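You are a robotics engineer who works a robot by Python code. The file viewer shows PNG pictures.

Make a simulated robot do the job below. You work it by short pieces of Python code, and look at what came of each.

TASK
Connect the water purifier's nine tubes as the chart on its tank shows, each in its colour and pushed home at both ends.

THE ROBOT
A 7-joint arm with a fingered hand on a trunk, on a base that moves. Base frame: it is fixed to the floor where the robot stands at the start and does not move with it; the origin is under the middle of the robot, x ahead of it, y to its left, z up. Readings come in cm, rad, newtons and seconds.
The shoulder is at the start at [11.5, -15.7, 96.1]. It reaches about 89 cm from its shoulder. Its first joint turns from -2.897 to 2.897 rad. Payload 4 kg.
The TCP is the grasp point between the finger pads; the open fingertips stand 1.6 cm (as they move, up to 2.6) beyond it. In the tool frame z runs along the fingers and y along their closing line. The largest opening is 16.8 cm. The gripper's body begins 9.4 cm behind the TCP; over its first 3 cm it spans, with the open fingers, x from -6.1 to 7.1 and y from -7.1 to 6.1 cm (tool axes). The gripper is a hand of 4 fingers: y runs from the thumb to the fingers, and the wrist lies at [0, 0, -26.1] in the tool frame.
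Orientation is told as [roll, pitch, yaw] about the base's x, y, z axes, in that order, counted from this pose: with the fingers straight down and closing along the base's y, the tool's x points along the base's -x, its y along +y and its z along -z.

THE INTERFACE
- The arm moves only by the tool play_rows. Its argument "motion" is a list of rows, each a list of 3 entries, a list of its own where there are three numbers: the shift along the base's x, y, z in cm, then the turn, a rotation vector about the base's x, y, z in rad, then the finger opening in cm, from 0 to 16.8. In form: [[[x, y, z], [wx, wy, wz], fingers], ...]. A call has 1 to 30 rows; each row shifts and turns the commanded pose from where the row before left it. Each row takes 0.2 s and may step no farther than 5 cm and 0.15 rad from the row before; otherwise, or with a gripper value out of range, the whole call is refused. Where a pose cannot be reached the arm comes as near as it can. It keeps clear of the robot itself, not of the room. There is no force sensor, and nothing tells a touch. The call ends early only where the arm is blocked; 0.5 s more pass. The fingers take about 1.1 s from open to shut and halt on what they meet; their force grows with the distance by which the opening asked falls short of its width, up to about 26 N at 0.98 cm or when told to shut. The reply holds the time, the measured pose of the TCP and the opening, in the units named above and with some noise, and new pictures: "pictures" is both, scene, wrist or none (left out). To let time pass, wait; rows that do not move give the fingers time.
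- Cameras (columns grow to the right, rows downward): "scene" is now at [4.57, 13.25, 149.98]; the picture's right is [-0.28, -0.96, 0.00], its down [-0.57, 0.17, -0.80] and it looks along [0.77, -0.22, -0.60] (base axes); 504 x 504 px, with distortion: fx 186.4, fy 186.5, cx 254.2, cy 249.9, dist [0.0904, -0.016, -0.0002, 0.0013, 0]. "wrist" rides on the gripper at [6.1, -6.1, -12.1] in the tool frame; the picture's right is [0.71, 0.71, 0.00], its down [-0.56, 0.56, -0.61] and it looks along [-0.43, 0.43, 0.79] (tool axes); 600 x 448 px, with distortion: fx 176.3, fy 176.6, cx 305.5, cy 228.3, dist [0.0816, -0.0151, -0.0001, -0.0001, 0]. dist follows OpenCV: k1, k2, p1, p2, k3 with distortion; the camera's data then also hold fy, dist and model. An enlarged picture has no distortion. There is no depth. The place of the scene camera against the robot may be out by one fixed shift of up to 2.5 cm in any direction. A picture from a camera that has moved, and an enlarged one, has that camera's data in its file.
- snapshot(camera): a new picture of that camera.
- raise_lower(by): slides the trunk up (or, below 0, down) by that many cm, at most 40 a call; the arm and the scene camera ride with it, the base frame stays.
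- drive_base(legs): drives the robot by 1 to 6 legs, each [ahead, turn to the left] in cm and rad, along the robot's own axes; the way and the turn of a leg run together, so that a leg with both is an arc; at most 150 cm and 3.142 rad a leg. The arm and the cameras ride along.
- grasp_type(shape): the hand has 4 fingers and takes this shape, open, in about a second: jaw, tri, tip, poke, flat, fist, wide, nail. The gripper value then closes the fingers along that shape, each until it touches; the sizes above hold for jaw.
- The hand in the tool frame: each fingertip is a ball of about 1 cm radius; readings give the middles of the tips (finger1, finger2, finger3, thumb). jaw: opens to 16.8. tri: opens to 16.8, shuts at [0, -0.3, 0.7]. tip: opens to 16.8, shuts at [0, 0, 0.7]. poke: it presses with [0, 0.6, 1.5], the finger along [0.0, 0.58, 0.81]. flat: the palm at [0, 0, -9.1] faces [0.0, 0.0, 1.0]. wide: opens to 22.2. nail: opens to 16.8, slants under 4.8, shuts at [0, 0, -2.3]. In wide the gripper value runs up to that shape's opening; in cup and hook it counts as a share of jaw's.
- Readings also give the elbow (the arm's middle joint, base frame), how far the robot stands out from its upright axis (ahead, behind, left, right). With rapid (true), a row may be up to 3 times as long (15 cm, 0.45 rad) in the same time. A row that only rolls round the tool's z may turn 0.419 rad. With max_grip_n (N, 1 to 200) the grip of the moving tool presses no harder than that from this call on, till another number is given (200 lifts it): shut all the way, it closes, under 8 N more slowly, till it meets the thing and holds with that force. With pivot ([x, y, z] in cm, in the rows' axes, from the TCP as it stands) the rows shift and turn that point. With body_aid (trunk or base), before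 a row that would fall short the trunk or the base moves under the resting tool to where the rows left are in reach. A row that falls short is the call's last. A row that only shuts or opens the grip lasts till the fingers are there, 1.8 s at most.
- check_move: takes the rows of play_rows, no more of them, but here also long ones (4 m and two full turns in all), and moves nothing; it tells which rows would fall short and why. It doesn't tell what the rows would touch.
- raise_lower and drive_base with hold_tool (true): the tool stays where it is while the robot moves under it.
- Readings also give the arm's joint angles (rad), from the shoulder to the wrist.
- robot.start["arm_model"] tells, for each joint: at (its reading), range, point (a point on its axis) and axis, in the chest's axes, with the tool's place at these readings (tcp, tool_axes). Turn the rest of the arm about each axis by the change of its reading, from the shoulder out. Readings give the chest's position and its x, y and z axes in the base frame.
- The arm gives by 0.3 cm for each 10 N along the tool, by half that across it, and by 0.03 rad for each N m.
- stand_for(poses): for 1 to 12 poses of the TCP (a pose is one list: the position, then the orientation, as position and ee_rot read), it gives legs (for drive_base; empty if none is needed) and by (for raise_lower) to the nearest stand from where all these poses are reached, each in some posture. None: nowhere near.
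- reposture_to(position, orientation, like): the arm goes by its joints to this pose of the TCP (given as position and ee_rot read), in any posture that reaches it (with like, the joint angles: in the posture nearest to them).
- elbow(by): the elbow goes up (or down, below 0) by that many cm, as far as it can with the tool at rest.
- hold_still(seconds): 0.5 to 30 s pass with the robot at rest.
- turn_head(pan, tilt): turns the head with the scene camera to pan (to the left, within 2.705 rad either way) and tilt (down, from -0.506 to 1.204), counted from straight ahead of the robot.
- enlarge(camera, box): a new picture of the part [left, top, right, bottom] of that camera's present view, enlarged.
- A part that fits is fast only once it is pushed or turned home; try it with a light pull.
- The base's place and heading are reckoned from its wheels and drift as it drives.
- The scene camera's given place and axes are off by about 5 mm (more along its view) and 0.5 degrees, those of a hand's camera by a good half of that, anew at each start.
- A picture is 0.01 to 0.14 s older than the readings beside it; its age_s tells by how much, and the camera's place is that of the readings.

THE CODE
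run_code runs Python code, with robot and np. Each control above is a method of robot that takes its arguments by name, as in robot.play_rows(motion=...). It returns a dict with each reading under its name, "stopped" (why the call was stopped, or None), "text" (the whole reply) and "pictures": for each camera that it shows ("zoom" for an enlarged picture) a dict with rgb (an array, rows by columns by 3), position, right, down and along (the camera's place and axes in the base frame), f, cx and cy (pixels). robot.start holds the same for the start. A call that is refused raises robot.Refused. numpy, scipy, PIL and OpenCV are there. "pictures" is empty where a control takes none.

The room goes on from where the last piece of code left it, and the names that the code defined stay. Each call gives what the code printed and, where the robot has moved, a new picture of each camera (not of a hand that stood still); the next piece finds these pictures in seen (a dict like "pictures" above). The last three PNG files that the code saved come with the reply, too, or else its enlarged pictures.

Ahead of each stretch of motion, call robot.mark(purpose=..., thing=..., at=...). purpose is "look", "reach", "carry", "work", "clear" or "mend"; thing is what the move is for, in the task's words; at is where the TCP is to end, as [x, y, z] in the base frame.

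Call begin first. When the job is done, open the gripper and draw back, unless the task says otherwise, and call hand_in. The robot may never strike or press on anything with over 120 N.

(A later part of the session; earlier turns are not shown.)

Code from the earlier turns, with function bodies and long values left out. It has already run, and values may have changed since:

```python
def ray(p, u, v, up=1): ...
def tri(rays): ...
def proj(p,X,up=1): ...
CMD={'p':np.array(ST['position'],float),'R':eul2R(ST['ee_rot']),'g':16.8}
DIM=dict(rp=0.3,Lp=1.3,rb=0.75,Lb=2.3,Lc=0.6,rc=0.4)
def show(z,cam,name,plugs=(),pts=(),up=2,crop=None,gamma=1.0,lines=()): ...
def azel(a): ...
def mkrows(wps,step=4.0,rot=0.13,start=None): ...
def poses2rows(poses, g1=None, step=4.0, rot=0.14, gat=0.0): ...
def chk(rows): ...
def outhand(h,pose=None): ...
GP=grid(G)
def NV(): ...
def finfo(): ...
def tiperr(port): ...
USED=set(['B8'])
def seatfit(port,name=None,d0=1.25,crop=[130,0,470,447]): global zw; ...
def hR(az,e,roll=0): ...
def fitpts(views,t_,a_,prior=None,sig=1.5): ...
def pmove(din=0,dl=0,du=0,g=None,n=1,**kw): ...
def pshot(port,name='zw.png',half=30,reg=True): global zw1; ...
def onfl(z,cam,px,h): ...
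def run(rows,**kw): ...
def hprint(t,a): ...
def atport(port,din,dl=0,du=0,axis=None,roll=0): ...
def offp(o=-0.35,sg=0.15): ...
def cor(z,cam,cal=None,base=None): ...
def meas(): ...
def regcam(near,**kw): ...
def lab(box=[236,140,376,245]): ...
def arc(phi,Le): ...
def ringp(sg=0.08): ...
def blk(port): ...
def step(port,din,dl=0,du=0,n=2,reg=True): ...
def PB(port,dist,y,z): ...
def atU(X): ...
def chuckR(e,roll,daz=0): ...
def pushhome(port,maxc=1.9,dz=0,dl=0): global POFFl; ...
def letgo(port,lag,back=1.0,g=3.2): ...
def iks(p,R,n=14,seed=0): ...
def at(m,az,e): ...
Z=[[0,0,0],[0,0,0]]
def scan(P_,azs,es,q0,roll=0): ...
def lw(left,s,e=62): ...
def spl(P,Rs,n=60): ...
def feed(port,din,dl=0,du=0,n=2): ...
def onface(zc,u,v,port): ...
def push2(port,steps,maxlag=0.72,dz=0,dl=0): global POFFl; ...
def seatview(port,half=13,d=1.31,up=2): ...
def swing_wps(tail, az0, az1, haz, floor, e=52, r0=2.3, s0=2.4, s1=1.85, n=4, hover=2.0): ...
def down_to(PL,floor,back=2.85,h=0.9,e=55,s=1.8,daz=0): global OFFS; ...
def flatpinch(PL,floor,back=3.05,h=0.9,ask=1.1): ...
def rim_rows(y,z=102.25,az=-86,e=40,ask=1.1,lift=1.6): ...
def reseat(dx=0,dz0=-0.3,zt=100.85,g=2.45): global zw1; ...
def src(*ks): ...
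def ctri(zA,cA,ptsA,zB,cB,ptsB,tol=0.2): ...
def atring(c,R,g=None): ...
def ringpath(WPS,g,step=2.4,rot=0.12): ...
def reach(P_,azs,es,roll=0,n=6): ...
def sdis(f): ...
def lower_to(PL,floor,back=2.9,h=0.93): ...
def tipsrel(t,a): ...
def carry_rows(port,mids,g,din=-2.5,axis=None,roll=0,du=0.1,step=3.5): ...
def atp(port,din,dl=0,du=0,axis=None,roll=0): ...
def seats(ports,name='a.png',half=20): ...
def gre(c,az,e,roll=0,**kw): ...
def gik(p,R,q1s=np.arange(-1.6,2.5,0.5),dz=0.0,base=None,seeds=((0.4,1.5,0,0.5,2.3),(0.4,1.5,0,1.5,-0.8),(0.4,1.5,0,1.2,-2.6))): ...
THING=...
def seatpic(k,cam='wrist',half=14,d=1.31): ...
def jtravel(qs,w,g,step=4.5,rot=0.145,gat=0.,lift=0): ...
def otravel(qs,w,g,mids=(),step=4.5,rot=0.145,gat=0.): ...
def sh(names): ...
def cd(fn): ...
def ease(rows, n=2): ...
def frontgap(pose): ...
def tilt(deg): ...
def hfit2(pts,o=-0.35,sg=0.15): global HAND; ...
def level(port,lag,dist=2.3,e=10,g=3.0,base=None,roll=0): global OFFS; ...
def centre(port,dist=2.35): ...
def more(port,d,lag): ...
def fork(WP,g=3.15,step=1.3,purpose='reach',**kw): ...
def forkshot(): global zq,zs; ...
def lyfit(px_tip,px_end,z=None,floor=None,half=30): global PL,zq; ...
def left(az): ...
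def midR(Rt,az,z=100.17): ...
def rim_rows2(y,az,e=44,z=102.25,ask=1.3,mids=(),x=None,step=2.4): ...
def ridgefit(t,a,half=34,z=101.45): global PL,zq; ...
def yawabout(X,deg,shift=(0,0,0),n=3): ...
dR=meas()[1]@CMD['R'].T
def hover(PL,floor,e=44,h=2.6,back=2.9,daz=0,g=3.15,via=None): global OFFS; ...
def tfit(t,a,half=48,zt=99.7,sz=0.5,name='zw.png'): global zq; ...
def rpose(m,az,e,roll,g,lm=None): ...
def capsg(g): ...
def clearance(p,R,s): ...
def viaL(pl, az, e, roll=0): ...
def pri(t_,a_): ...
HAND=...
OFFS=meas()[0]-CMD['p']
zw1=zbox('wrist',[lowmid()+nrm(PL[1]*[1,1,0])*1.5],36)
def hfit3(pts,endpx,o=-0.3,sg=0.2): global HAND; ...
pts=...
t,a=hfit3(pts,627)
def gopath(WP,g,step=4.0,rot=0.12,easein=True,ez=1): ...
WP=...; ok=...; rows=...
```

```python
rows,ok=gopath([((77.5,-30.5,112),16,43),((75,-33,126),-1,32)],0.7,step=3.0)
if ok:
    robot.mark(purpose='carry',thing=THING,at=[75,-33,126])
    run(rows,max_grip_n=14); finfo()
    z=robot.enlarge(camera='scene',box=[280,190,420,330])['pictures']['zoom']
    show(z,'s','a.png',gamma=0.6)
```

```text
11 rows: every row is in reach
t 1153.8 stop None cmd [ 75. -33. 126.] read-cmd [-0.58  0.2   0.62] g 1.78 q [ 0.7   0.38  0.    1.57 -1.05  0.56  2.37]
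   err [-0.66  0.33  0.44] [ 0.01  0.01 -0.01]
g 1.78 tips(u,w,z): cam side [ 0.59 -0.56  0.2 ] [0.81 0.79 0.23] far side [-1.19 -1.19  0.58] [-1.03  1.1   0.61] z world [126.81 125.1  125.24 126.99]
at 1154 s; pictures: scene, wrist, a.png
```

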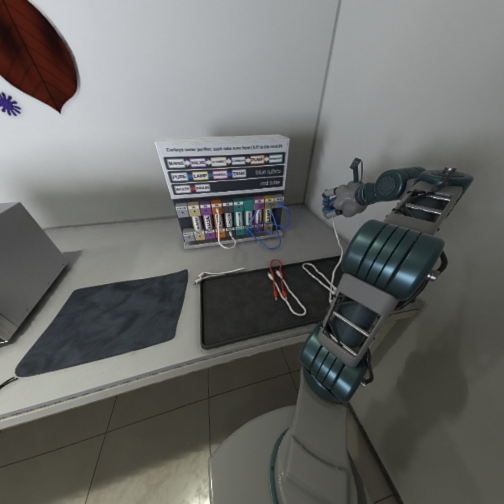

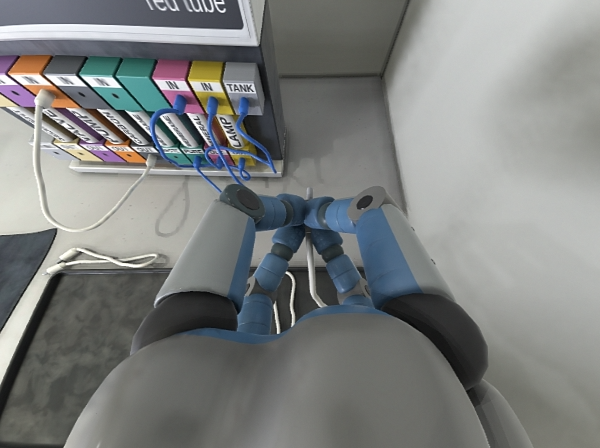

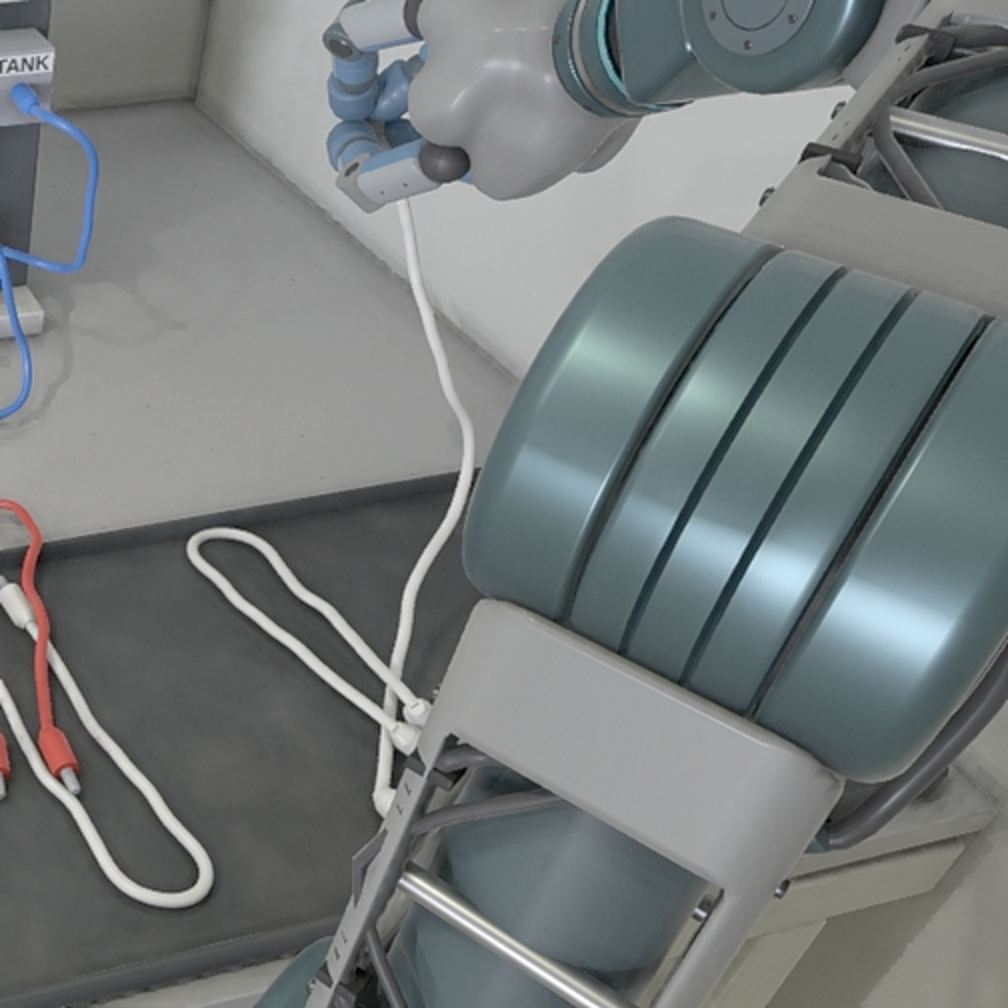

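```python
rows,ok=gopath([((74,-33,136),-8,24),((73,-30,145),-8,16)],0.7,step=2.2)
if ok:
    robot.mark(purpose='carry',thing=THING,at=[73,-30,145])
    run(rows,max_grip_n=14); finfo()
    z=robot.enlarge(camera='scene',box=[270,150,430,310])['pictures']['zoom']
    show(z,'s','a.png',gamma=0.6)
```

```text
12 rows: every row is in reach
t 1159.3 stop None cmd [ 73. -30. 145.] read-cmd [-0.59  0.27  0.49] g 1.77 q [ 0.82  0.23 -0.07  1.09 -1.13  0.58  2.88]
   err [-0.52  0.23  0.54] [ 0.01  0.01 -0.  ]
g 1.77 tips(u,w,z): cam side [ 0.59 -0.56  0.2 ] [0.81 0.79 0.23] far side [-1.19 -1.19  0.58] [-1.03  1.    0.54] z world [146.03 144.22 144.41 146.25]
at 1160 s; pictures: scene, wrist, a.png
```

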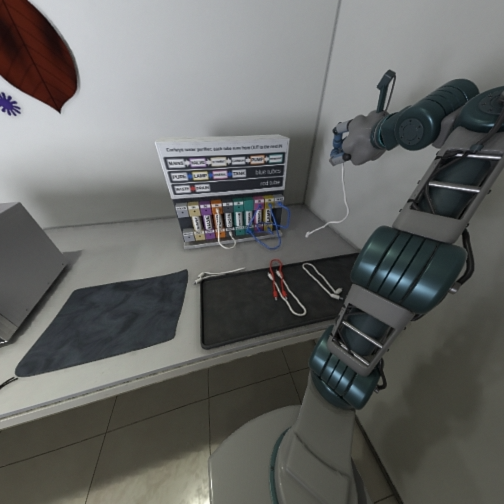

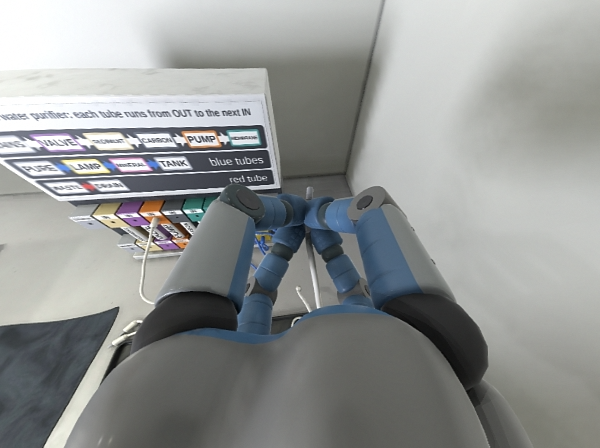

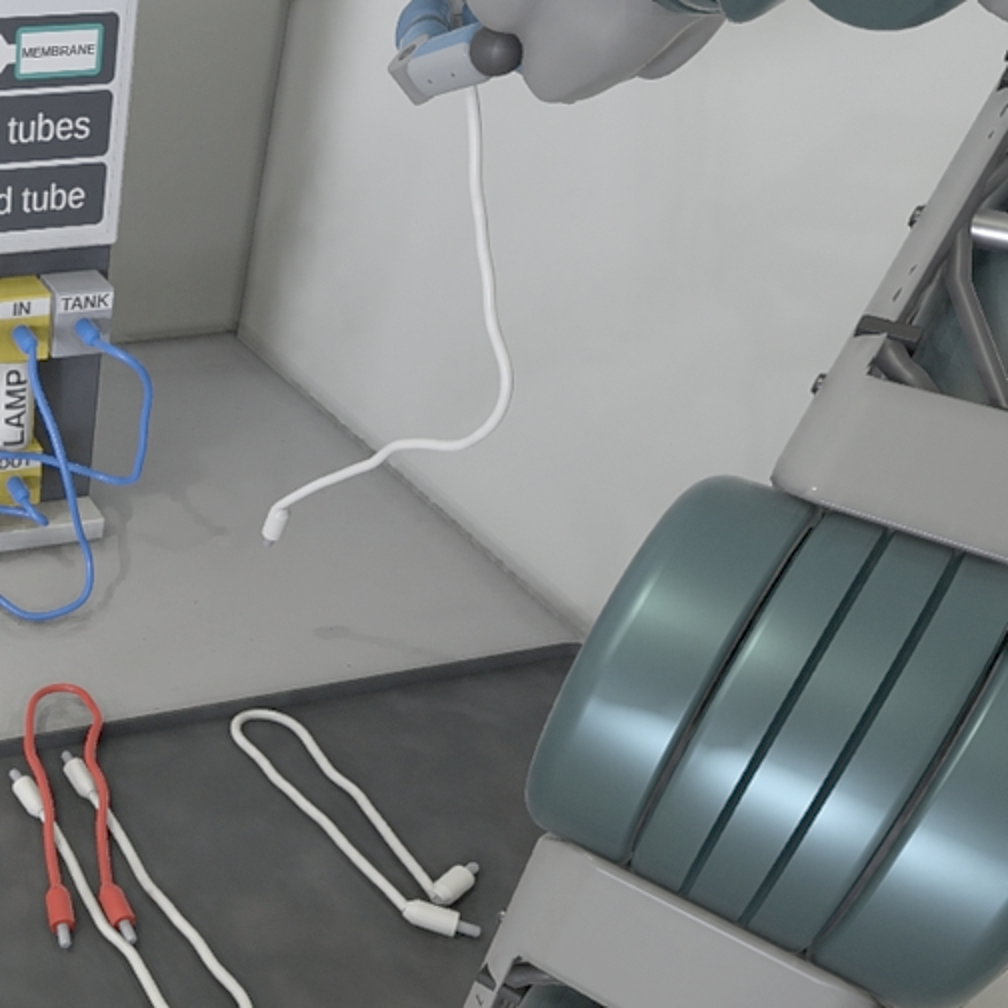

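```python
cd(ray); cd(tri)
zs=robot.enlarge(camera='scene',box=[270,150,430,310])['pictures']['zoom']
zw=robot.enlarge(camera='wrist',box=[260,250,360,325])['pictures']['zoom']
show(zs,'s','a.png',gamma=0.6); show(zw,'w','b.png',gamma=0.6)
```

```text
ray: up 1 bool(!=) pop_jump_if_false21 u 0.5 + up / 0.5 - ->u, v; 0.5 + up / 0.5 - ->v; 'dist' p contains_op0 pop_jump_if_false164 p .get 'dist' call1 pop_jump_if_none146 np .array p 'f' [] 0 p 'cx' [] list3 0 p .get 'fy' p 'f' [] call2 p 'cy' [] list3 list0 (0, 0, 1) list_extend1 list3 call1 ->K; cv2 .undistortPointsIter np .array u, v list2 list1 list1 float call2 K np .array p 'dist' [] float call2 None None (3, 100, 1e-09) call6 (0, 0) [] unpack_sequence2 ->x, y; jump_forward26 u, p 'cx' [] - p 'f' [] / ->x, v; p 'cy' [] - p 'f' [] / ->y; x np .array p 'right' [] call1 * y np .array p 'down' [] call1 * + np .array p 'along' [] call1 + ->d; np .array p 'position' [] float call2 d np .linalg .norm d call1 / tuple2 return_value
tri: np .zeros (3, 3) call1 ->A; np .zeros 3 call1 ->b; rays get_iter for_iter58 unpack_sequence2 ->o, d; np .eye 3 call1 np .outer d, d call2 - ->M, A; M += ->A, b; M, o @ += ->b; jump_backward60 end_for ; np .linalg .solve A, b call2 ->X; X, rays get_iter o d swap3 list0 swap2 get_iter for_iter77 unpack_sequence2 ->o, d; round float np .linalg .norm np .cross X, o - d call2 call1 call1 2 call2 list_append2 jump_backward79 end_for ; swap3 ->d; ->o; tuple2 return_value swap2 ; swap3 ->d; ->o; reraise0
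at 1162 s; pictures: a.png, b.png
```

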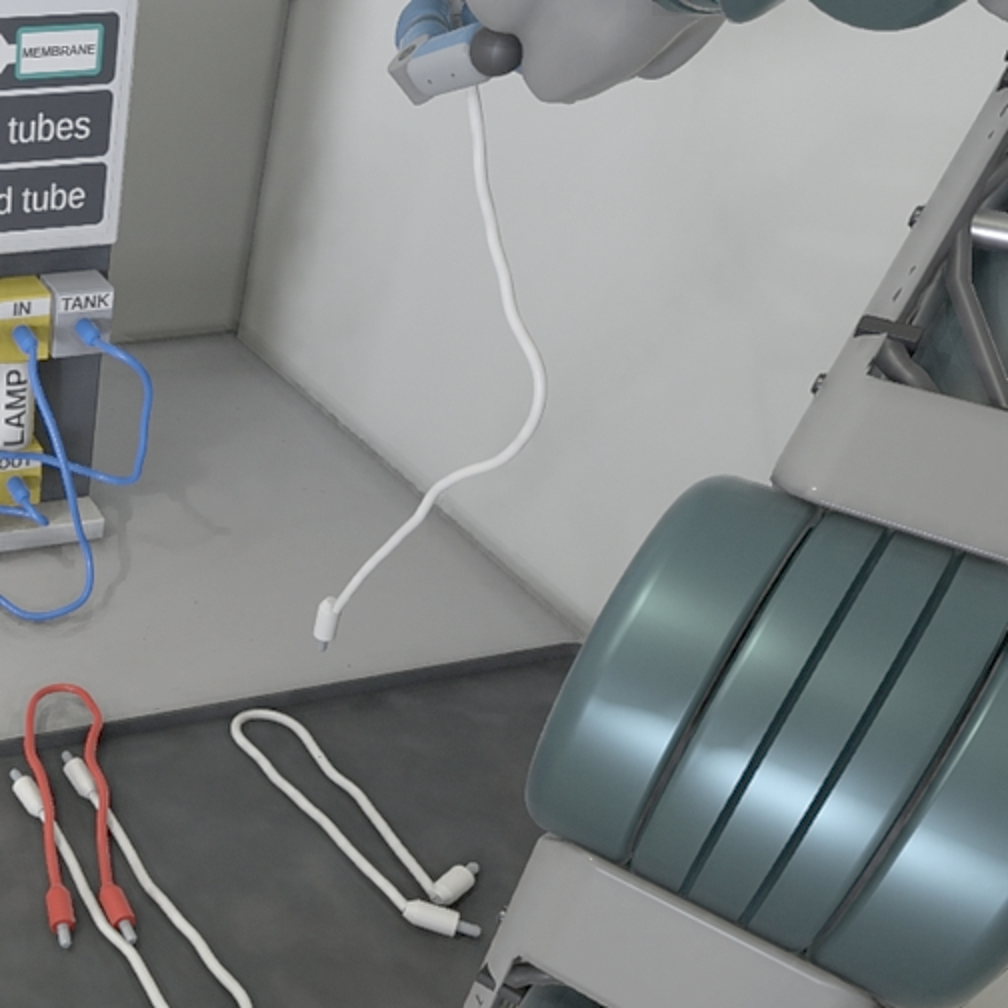

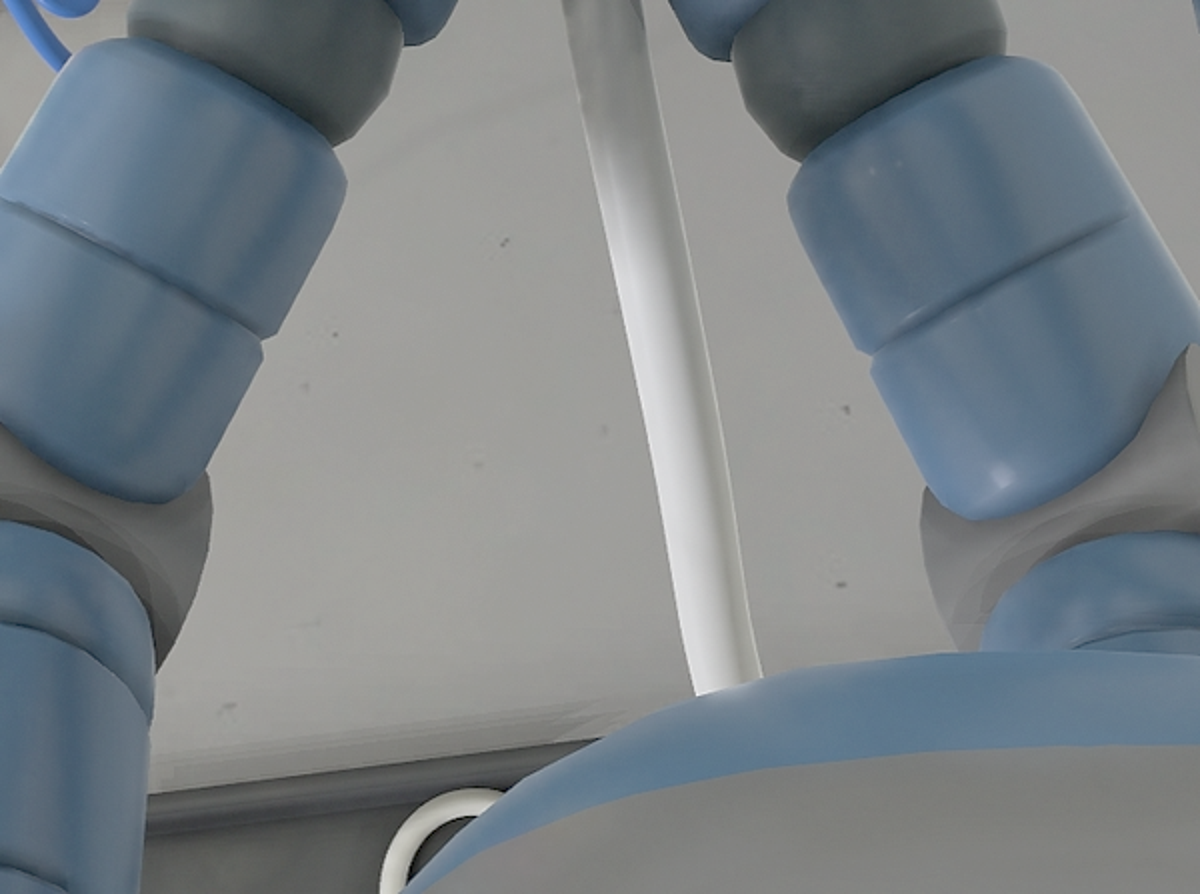

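```python
o,d=ray(cor(zs,'s'),324,650,2) if True else None
for y in (-26,-29,-32): print(o+d*(y-o[1])/d[1])
w=atport('B3',-4,0,0.1,tilt(1.5),-25); print(w[0], np.degrees(azel(w[1][:,2])))
w2=atport('B3',-4,0,0.1,tilt(1.5),25); print(w2[0], np.degrees(azel(w2[1][:,2])))
for ww in (w,w2):
    o_=gik(ww[0],ww[1]); print(o_[0] if o_ else 'x')
```

```text
[ 65.46 -26.   111.91]
[ 69.25 -29.   108.45]
[ 73.04 -32.   104.99]
[ 92.84   7.2  106.37] [-19.66 -38.5 ]
[ 92.81   6.47 106.53] [ 22.42 -35.03]
(1.0234940551787244, array([-1.1 ,  1.08,  0.64,  1.3 ,  0.31,  0.32,  1.98]))
(0.422623289124227, array([-0.6 ,  0.99,  0.49,  1.61, -0.63,  0.2 ,  2.58]))
at 1162 s; pictures: none, as the robot has not moved
```

```python
WP=[((73,-12,145),2,16),((76,12,145),18,15),((84,31,143),38,12),((89,39,139),50,10),((88.5,38,134.5),52,12)]
rows,ok=gopath(WP,0.7,step=3.2,ez=2)
print(ok,len(rows))
if ok:
    robot.mark(purpose='carry',thing=THING,at=[88.5,38,134.5])
    run(rows,max_grip_n=14); finfo()
    zs=robot.enlarge(camera='scene',box=[90,140,270,320])['pictures']['zoom']
    show(zs,'s','a.png',gamma=0.6)
```

```text
29 rows: every row is in reach
True 29
t 1170.6 stop None cmd [ 88.5  38.  134.5] read-cmd [-0.47  0.28  0.57] g 1.74 q [-0.42  0.26  0.35  1.1  -0.76  0.3   2.45]
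   err [-0.56  0.57  0.61] [ 0.    0.01 -0.01]
g 1.74 tips(u,w,z): cam side [ 0.59 -0.56  0.2 ] [0.81 0.79 0.23] far side [-1.16 -1.07  0.44] [-1.03  1.    0.54] z world [135.64 133.87 134.01 135.86]
at 1171 s; pictures: scene, wrist, a.png
```

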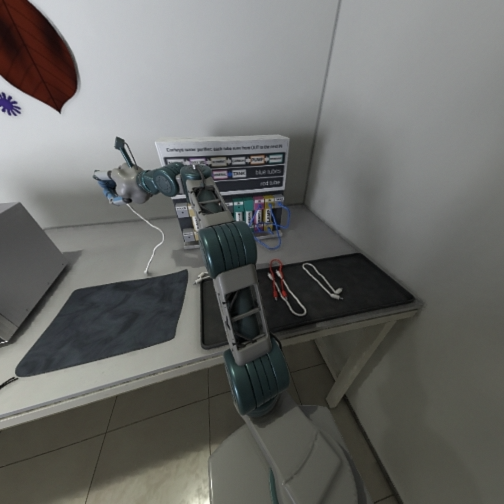

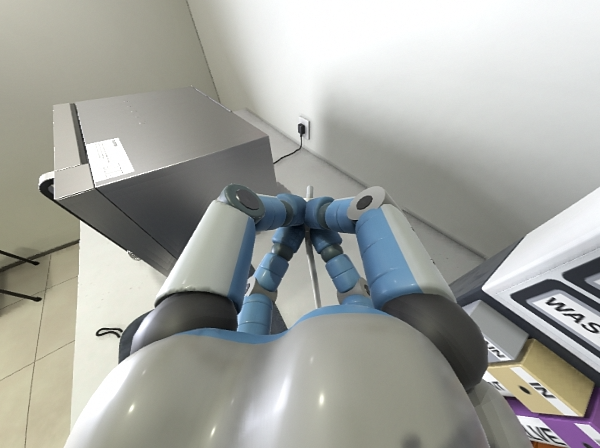

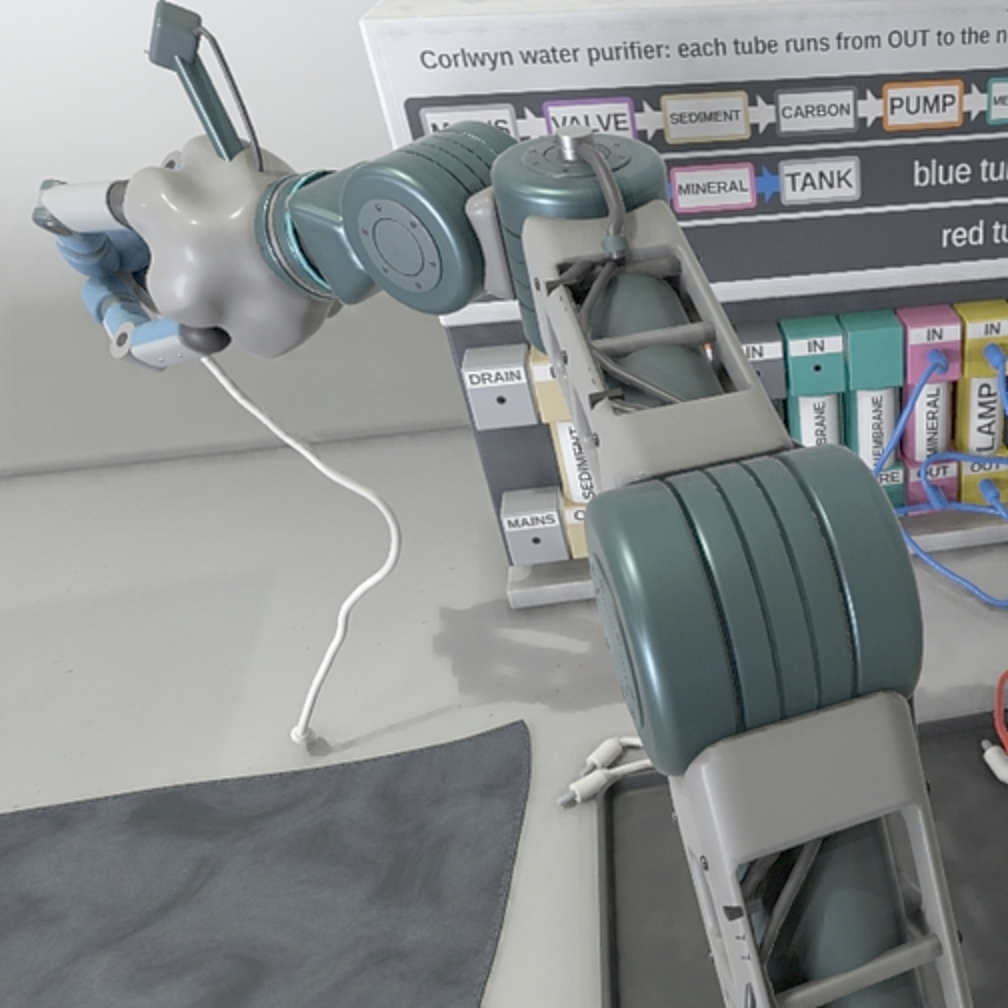

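```python
zs=robot.enlarge(camera='scene',box=[132,255,167,290])['pictures']['zoom']
show(zs,'s','a.png',gamma=0.6)
print(onfl(zs,'s',[(450,520)],99.8))
```

```text
[[86.52 39.27 99.8 ]]
at 1173 s; pictures: a.png
```

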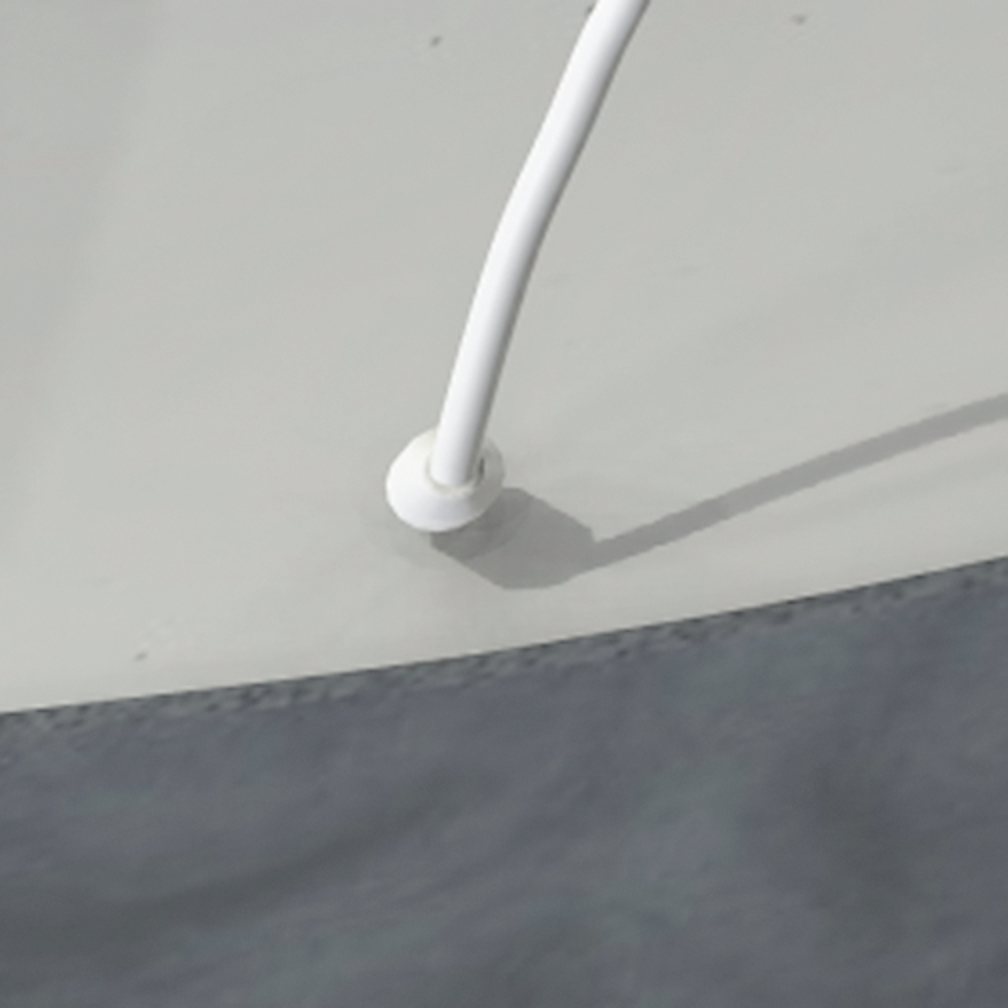

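```python
port='B3'; ROLL=-22
OFFS=np.array([-0.55,0.4,0.5])
rows,ok,w=carry_rows(port,[((88,28,130),42,18),((88,18,122),22,28),((90,14,112.5),-2,36)],0.7,din=-4,axis=tilt(1.5),roll=ROLL,step=2.6)
d,r_,g=rows[0]
rows=[[(np.array(d)*f).tolist(),(np.array(r_)*f).tolist(),g] for f in (0.35,0.65)]+rows[1:]
rows=ease(rows,2)
print(ok,len(rows),w[0])
if ok:
    robot.mark(purpose='carry',thing=THING,at=w[0].tolist())
    run(rows,max_grip_n=14); finfo()
    pshot(port,half=38)
```

```text
18 rows: every row is in reach
True 22 [ 92.93   7.03 106.4 ]
t 1179.8 stop None cmd [ 92.93   7.03 106.4 ] read-cmd [-0.47  0.44  0.44] g 1.73 q [-0.62  0.47  0.39  1.67  0.37  0.24  2.13]
   err [-0.41  0.38  0.45] [ 0.   -0.   -0.01]
g 1.73 tips(u,w,z): cam side [ 0.59 -0.56  0.2 ] [0.81 0.79 0.23] far side [-1.16 -1.07  0.44] [-1.03  1.    0.54] z world [107.34 106.14 105.48 107.02]
reg ['B3', 'B2', 'B1', 'B5', 'B0'] [-0.06 -0.06 -0.01] sd [0.02 0.01 0.02] rms 0.63
tip-port [-3.94 -0.08  0.06]
at 1182 s; pictures: scene, wrist, zw.png
```

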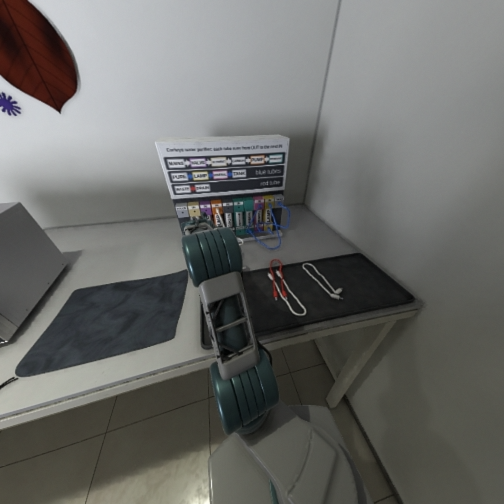

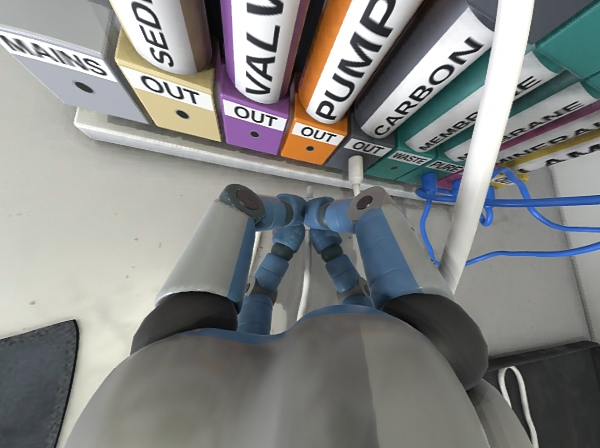

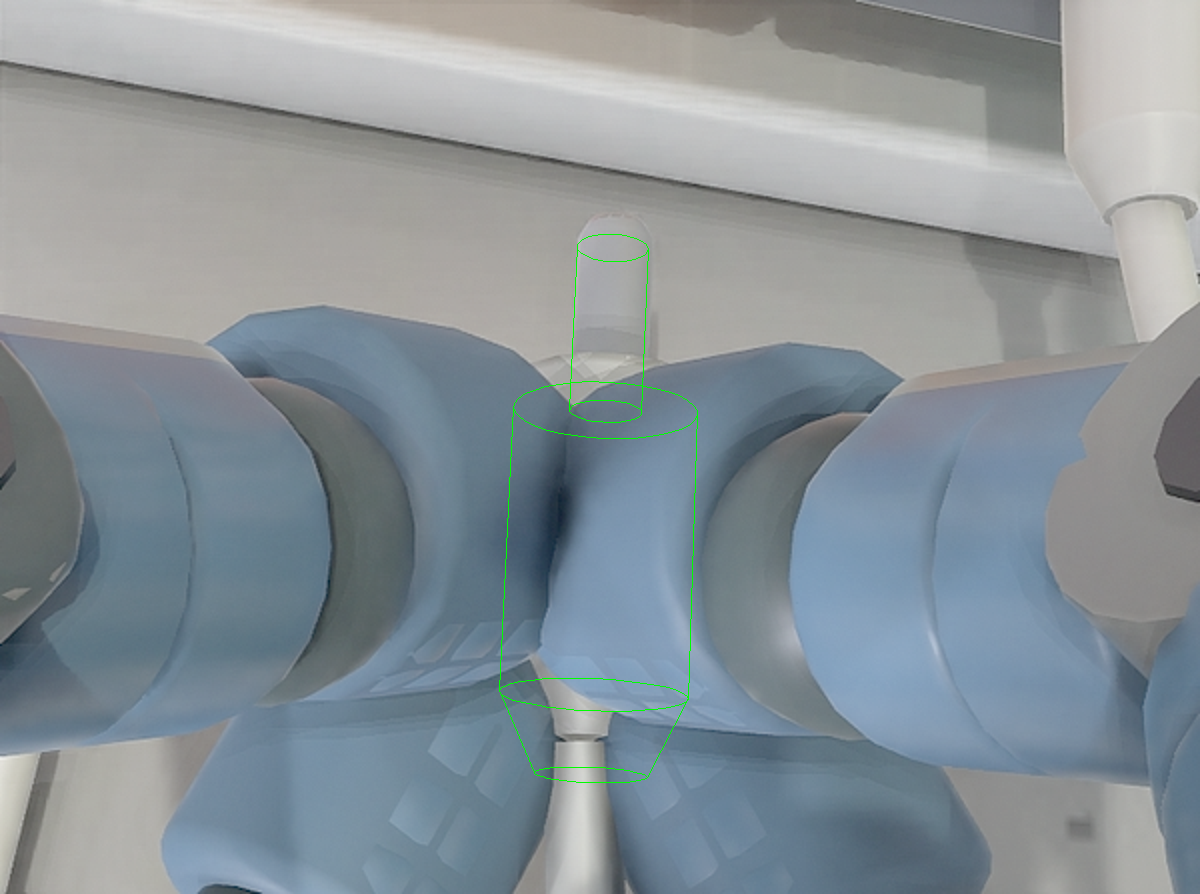

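```python
show(zw1,'w','a.png',gamma=0.8,up=4,crop=[240,90,370,400])
pts=[('pin',(577,247)),('pin',(573,345)),('pin',(654,247)),('pin',(651,345)),('tip',(616,212)),('front',(600,352)),('end',(580,738))]
t,a=hfit3(pts,580,o=-0.2,sg=0.2)
show(zw1,'w','zw.png',[(t,a)],gamma=0.55)
print(tiperr(port))
```

```text
fit [ 95.96   6.71 106.3 ] [-4.6  1.3] res [ 0.6 -1.6  1.5 -1.   0.2 -0.8  0.5 -1.1  0.6] sd [0.03 0.02 0.06] [0.39 0.94]
back 3.92 left -0.05 up -0.42 tip uwz [ 1.83 -0.41  3.11] theta 42.1 lat -4.0
tips back,left,up [[2.98, 0.0, 1.09], [3.93, -1.03, -0.09], [3.91, 0.94, -0.75], [2.9, 1.33, 0.77]] dist [1.09 1.04 1.2  1.54]
[-3.76 -0.09  0.15]
at 1185 s; pictures: a.png, zw.png
```

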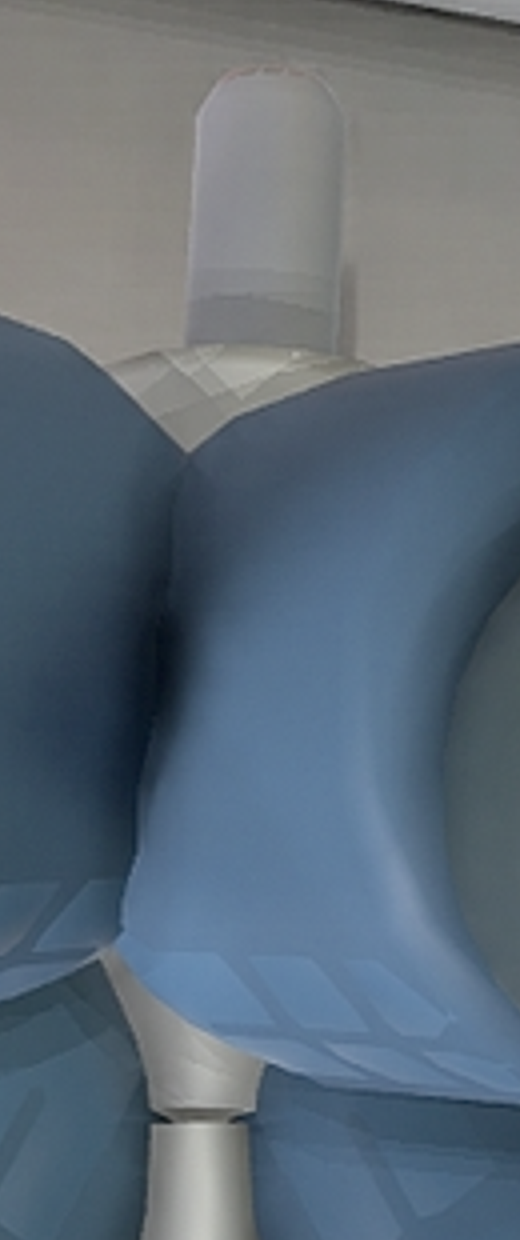

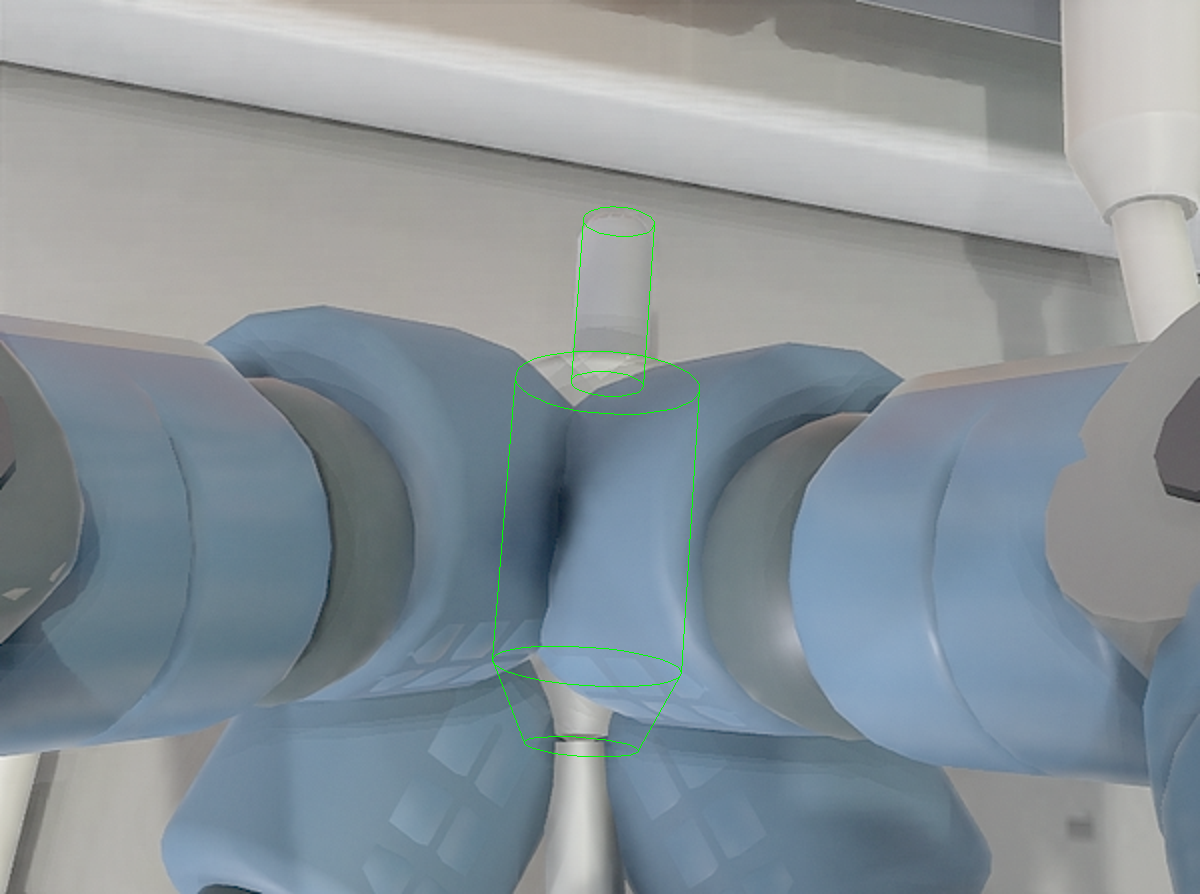

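```python
def setoff():
    global OFFS,dR
    p,R=meas(); OFFS=p-CMD['p']; dR=R@CMD['R'].T
setoff()
w=atp(port,-0.55,0,0.03,tilt(1),ROLL)
robot.mark(purpose='work',thing=THING,at=w[0].tolist())
rows=ease(mkrows([(w[0],w[1],0.7,1.2)]),1)
run(rows,max_grip_n=14)
pshot(port,half=26)
```

```text
t 1189.0 stop None cmd [ 96.12   6.84 106.31] read-cmd [-0.52  0.55  0.54] g 1.73 q [-0.56  0.44  0.47  1.54  0.29  0.27  2.1 ]
   err [-0.42  0.3   0.5 ] [ 0.01 -0.01 -0.01]
reg ['B3', 'B2', 'B1', 'B0'] [-0.08 -0.01 -0.01] sd [0.02 0.01 0.02] rms 0.46
tip-port [-0.56 -0.07  0.06]
at 1191 s; pictures: scene, wrist, zw.png
```

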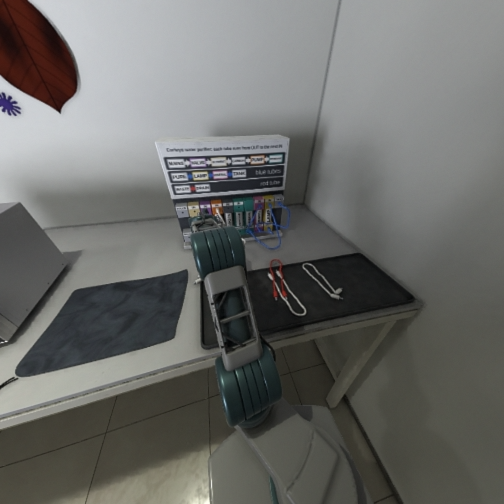

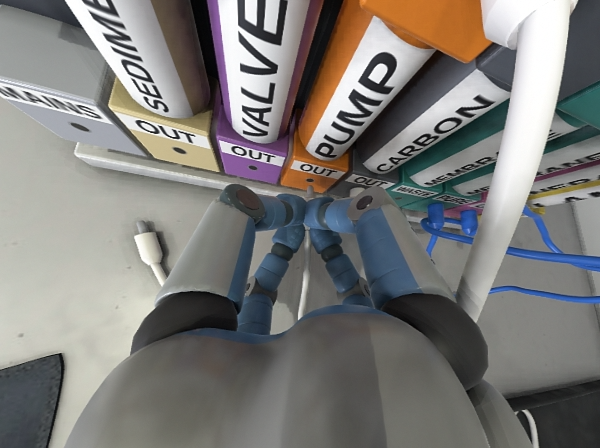

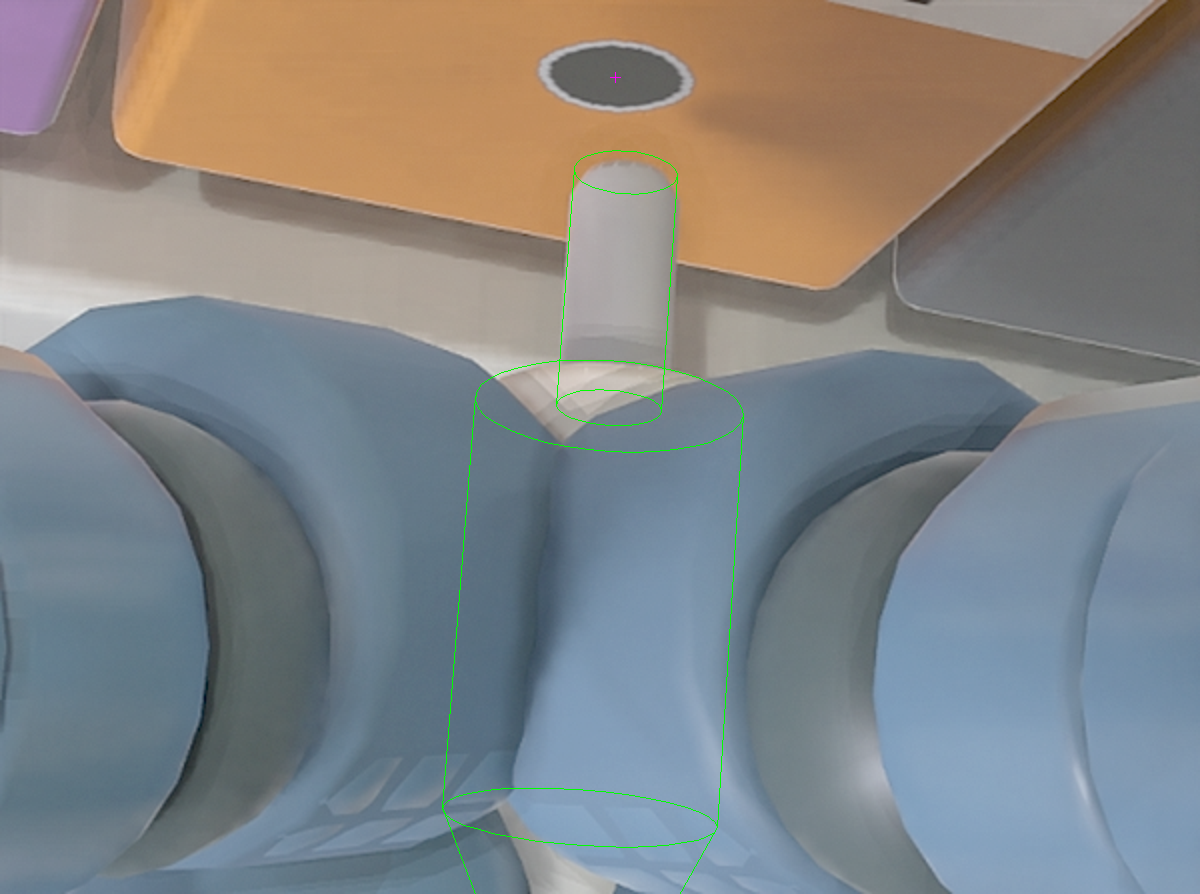

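```python
p0=meas()[0].copy(); c0=CMD['p'].copy()
robot.mark(purpose='work',thing=THING,at=(CMD['p']+NV()*2.0).tolist())
feed(port,0.45,0.07,-0.05)
feed(port,0.4,0,-0.03)
e_=feed(port,0.45,0,-0.03)
pshot(port,half=26,reg=False)
```

```text
tip [-0.08  0.01 -0.06] lag [-0.48  0.29  0.4 ] g 1.73
   cmd 0.45 adv 0.48
tip [ 0.25 -0.01  0.06] lag [-0.55  0.28  0.55] g 1.73
   cmd 0.85 adv 0.80
tip [ 0.63 -0.01  0.08] lag [-0.62  0.28  0.6 ] g 1.74
   cmd 1.30 adv 1.19
tip-port [ 0.63 -0.01  0.08]
at 1201 s; pictures: scene, wrist, zw.png
```

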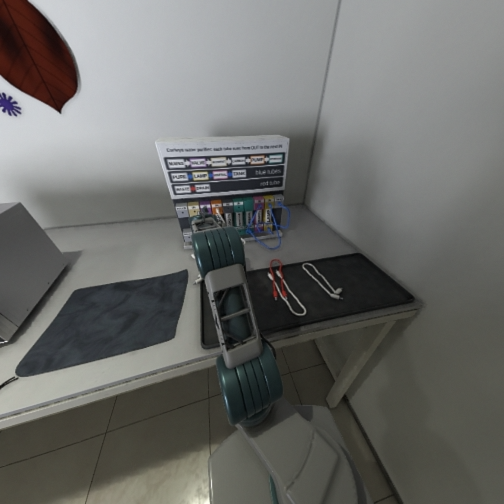

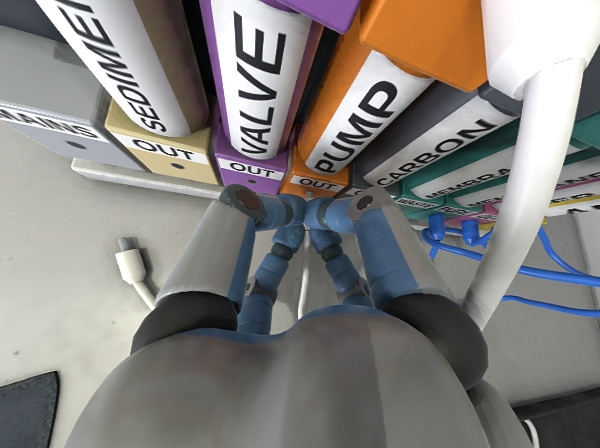

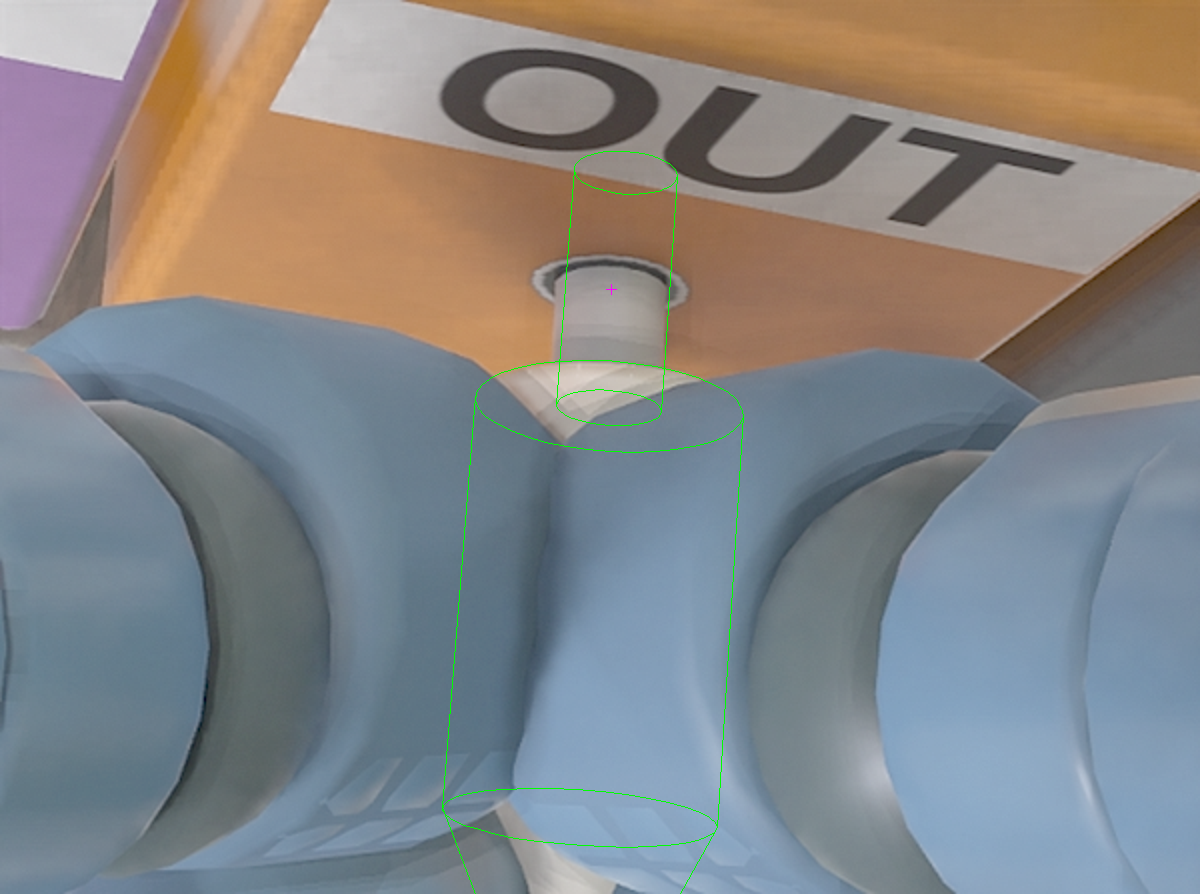

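```python
def lagnow(): return (CMD['p']-c0)@NV()-(meas()[0]-p0)@NV()
for d in (0.35,0.28,0.25,0.22,0.18):
    e_=feed(port,d,0,-0.04,n=1)
    if e_[0]>1.33 or lagnow()>0.8: break
pshot(port,half=26,reg=False); finfo()
```

```text
tip [ 0.74 -0.01  0.11] lag [-0.86  0.29  0.68] g 1.74
   cmd 1.65 adv 1.30
tip [ 0.84 -0.01  0.09] lag [-1.03  0.31  0.71] g 1.74
   cmd 1.93 adv 1.41
tip [ 0.94 -0.    0.11] lag [-1.19  0.31  0.77] g 1.72
   cmd 2.18 adv 1.49
tip [1.3  0.03 0.07] lag [-1.05  0.34  0.77] g 1.72
   cmd 2.40 adv 1.86
tip [1.31 0.03 0.09] lag [-1.22  0.34  0.83] g 1.72
   cmd 2.58 adv 1.87
tip-port [1.31 0.03 0.09]
g 1.72 tips(u,w,z): cam side [ 0.59 -0.56  0.2 ] [0.81 0.79 0.23] far side [-1.16 -1.07  0.44] [-1.03  1.    0.54] z world [107.29 106.07 105.45 107.  ]
at 1213 s; pictures: scene, wrist, zw.png
```

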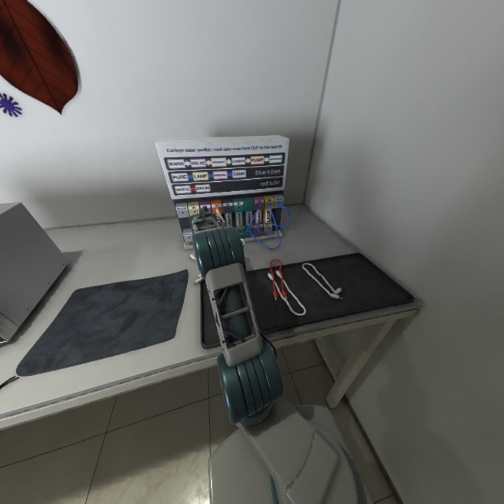

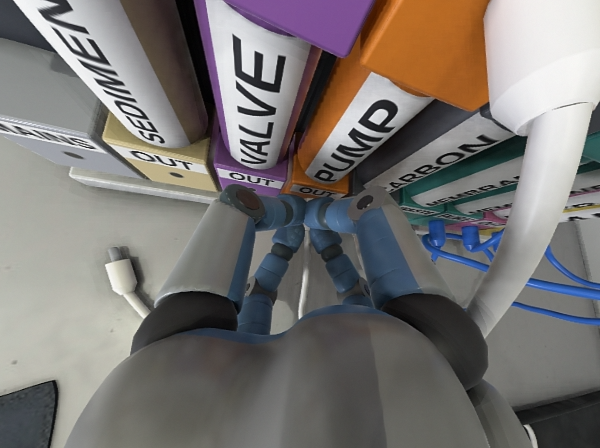

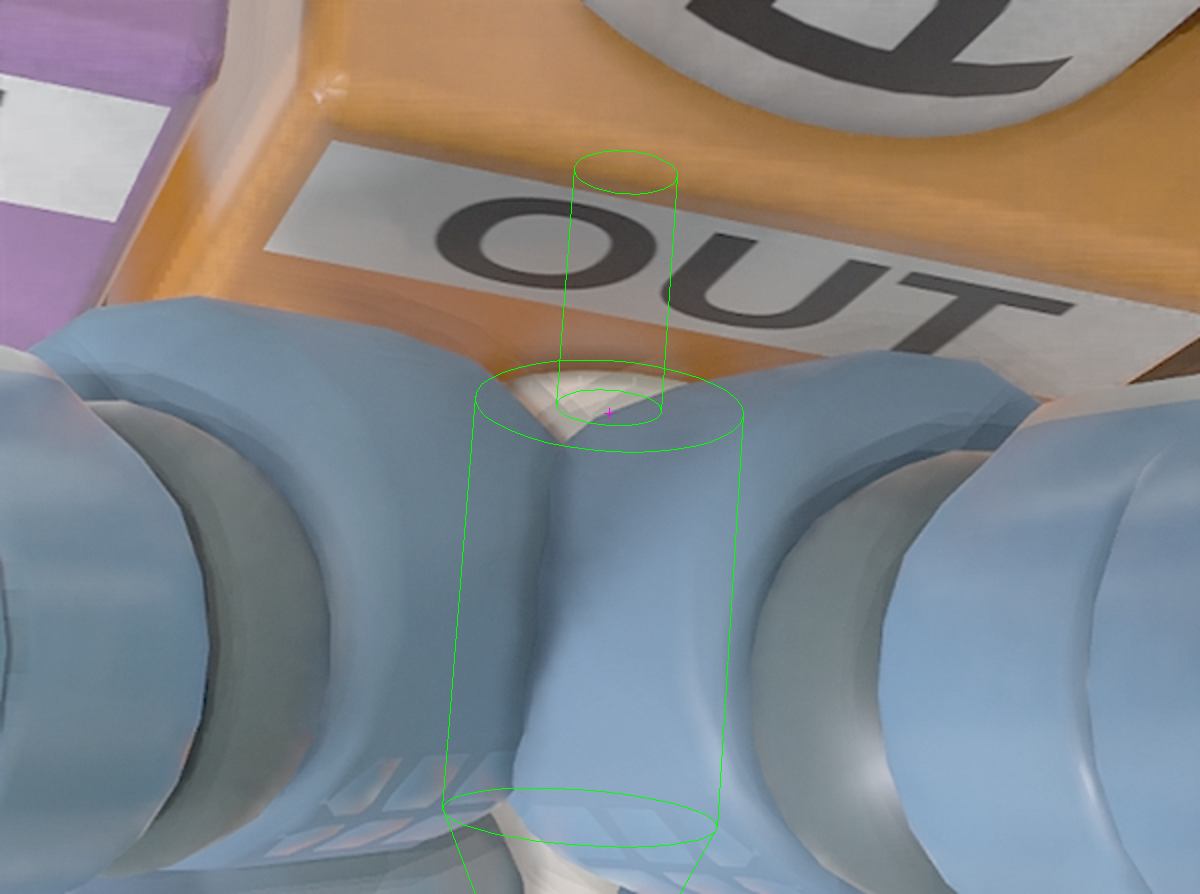

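```python
def release(port,back=1.3,up=0.6):
    lag=lagnow()
    robot.mark(purpose='clear',thing=THING,at=(CMD['p']-NV()*(lag+back)+[0,0,up]).tolist())
    pmove(-lag+0.05,0,0.2,n=1,quiet=True)
    run([Z+[3.4]],quiet=True)
    pmove(-back,0,up,n=2,quiet=True)
    regcam(port)
    d=seatfit(port,'zw.png',d0=1.3,crop=None)
    USED.add(port)
    return d
release(port)
```

```text
reg ['B2', 'B1', 'B0'] [ 0.01  0.   -0.1 ] sd [0.02 0.02 0.05] rms 0.38
B3 depth 1.36 gap -0.05
at 1218 s; pictures: scene, wrist, zw.png
```

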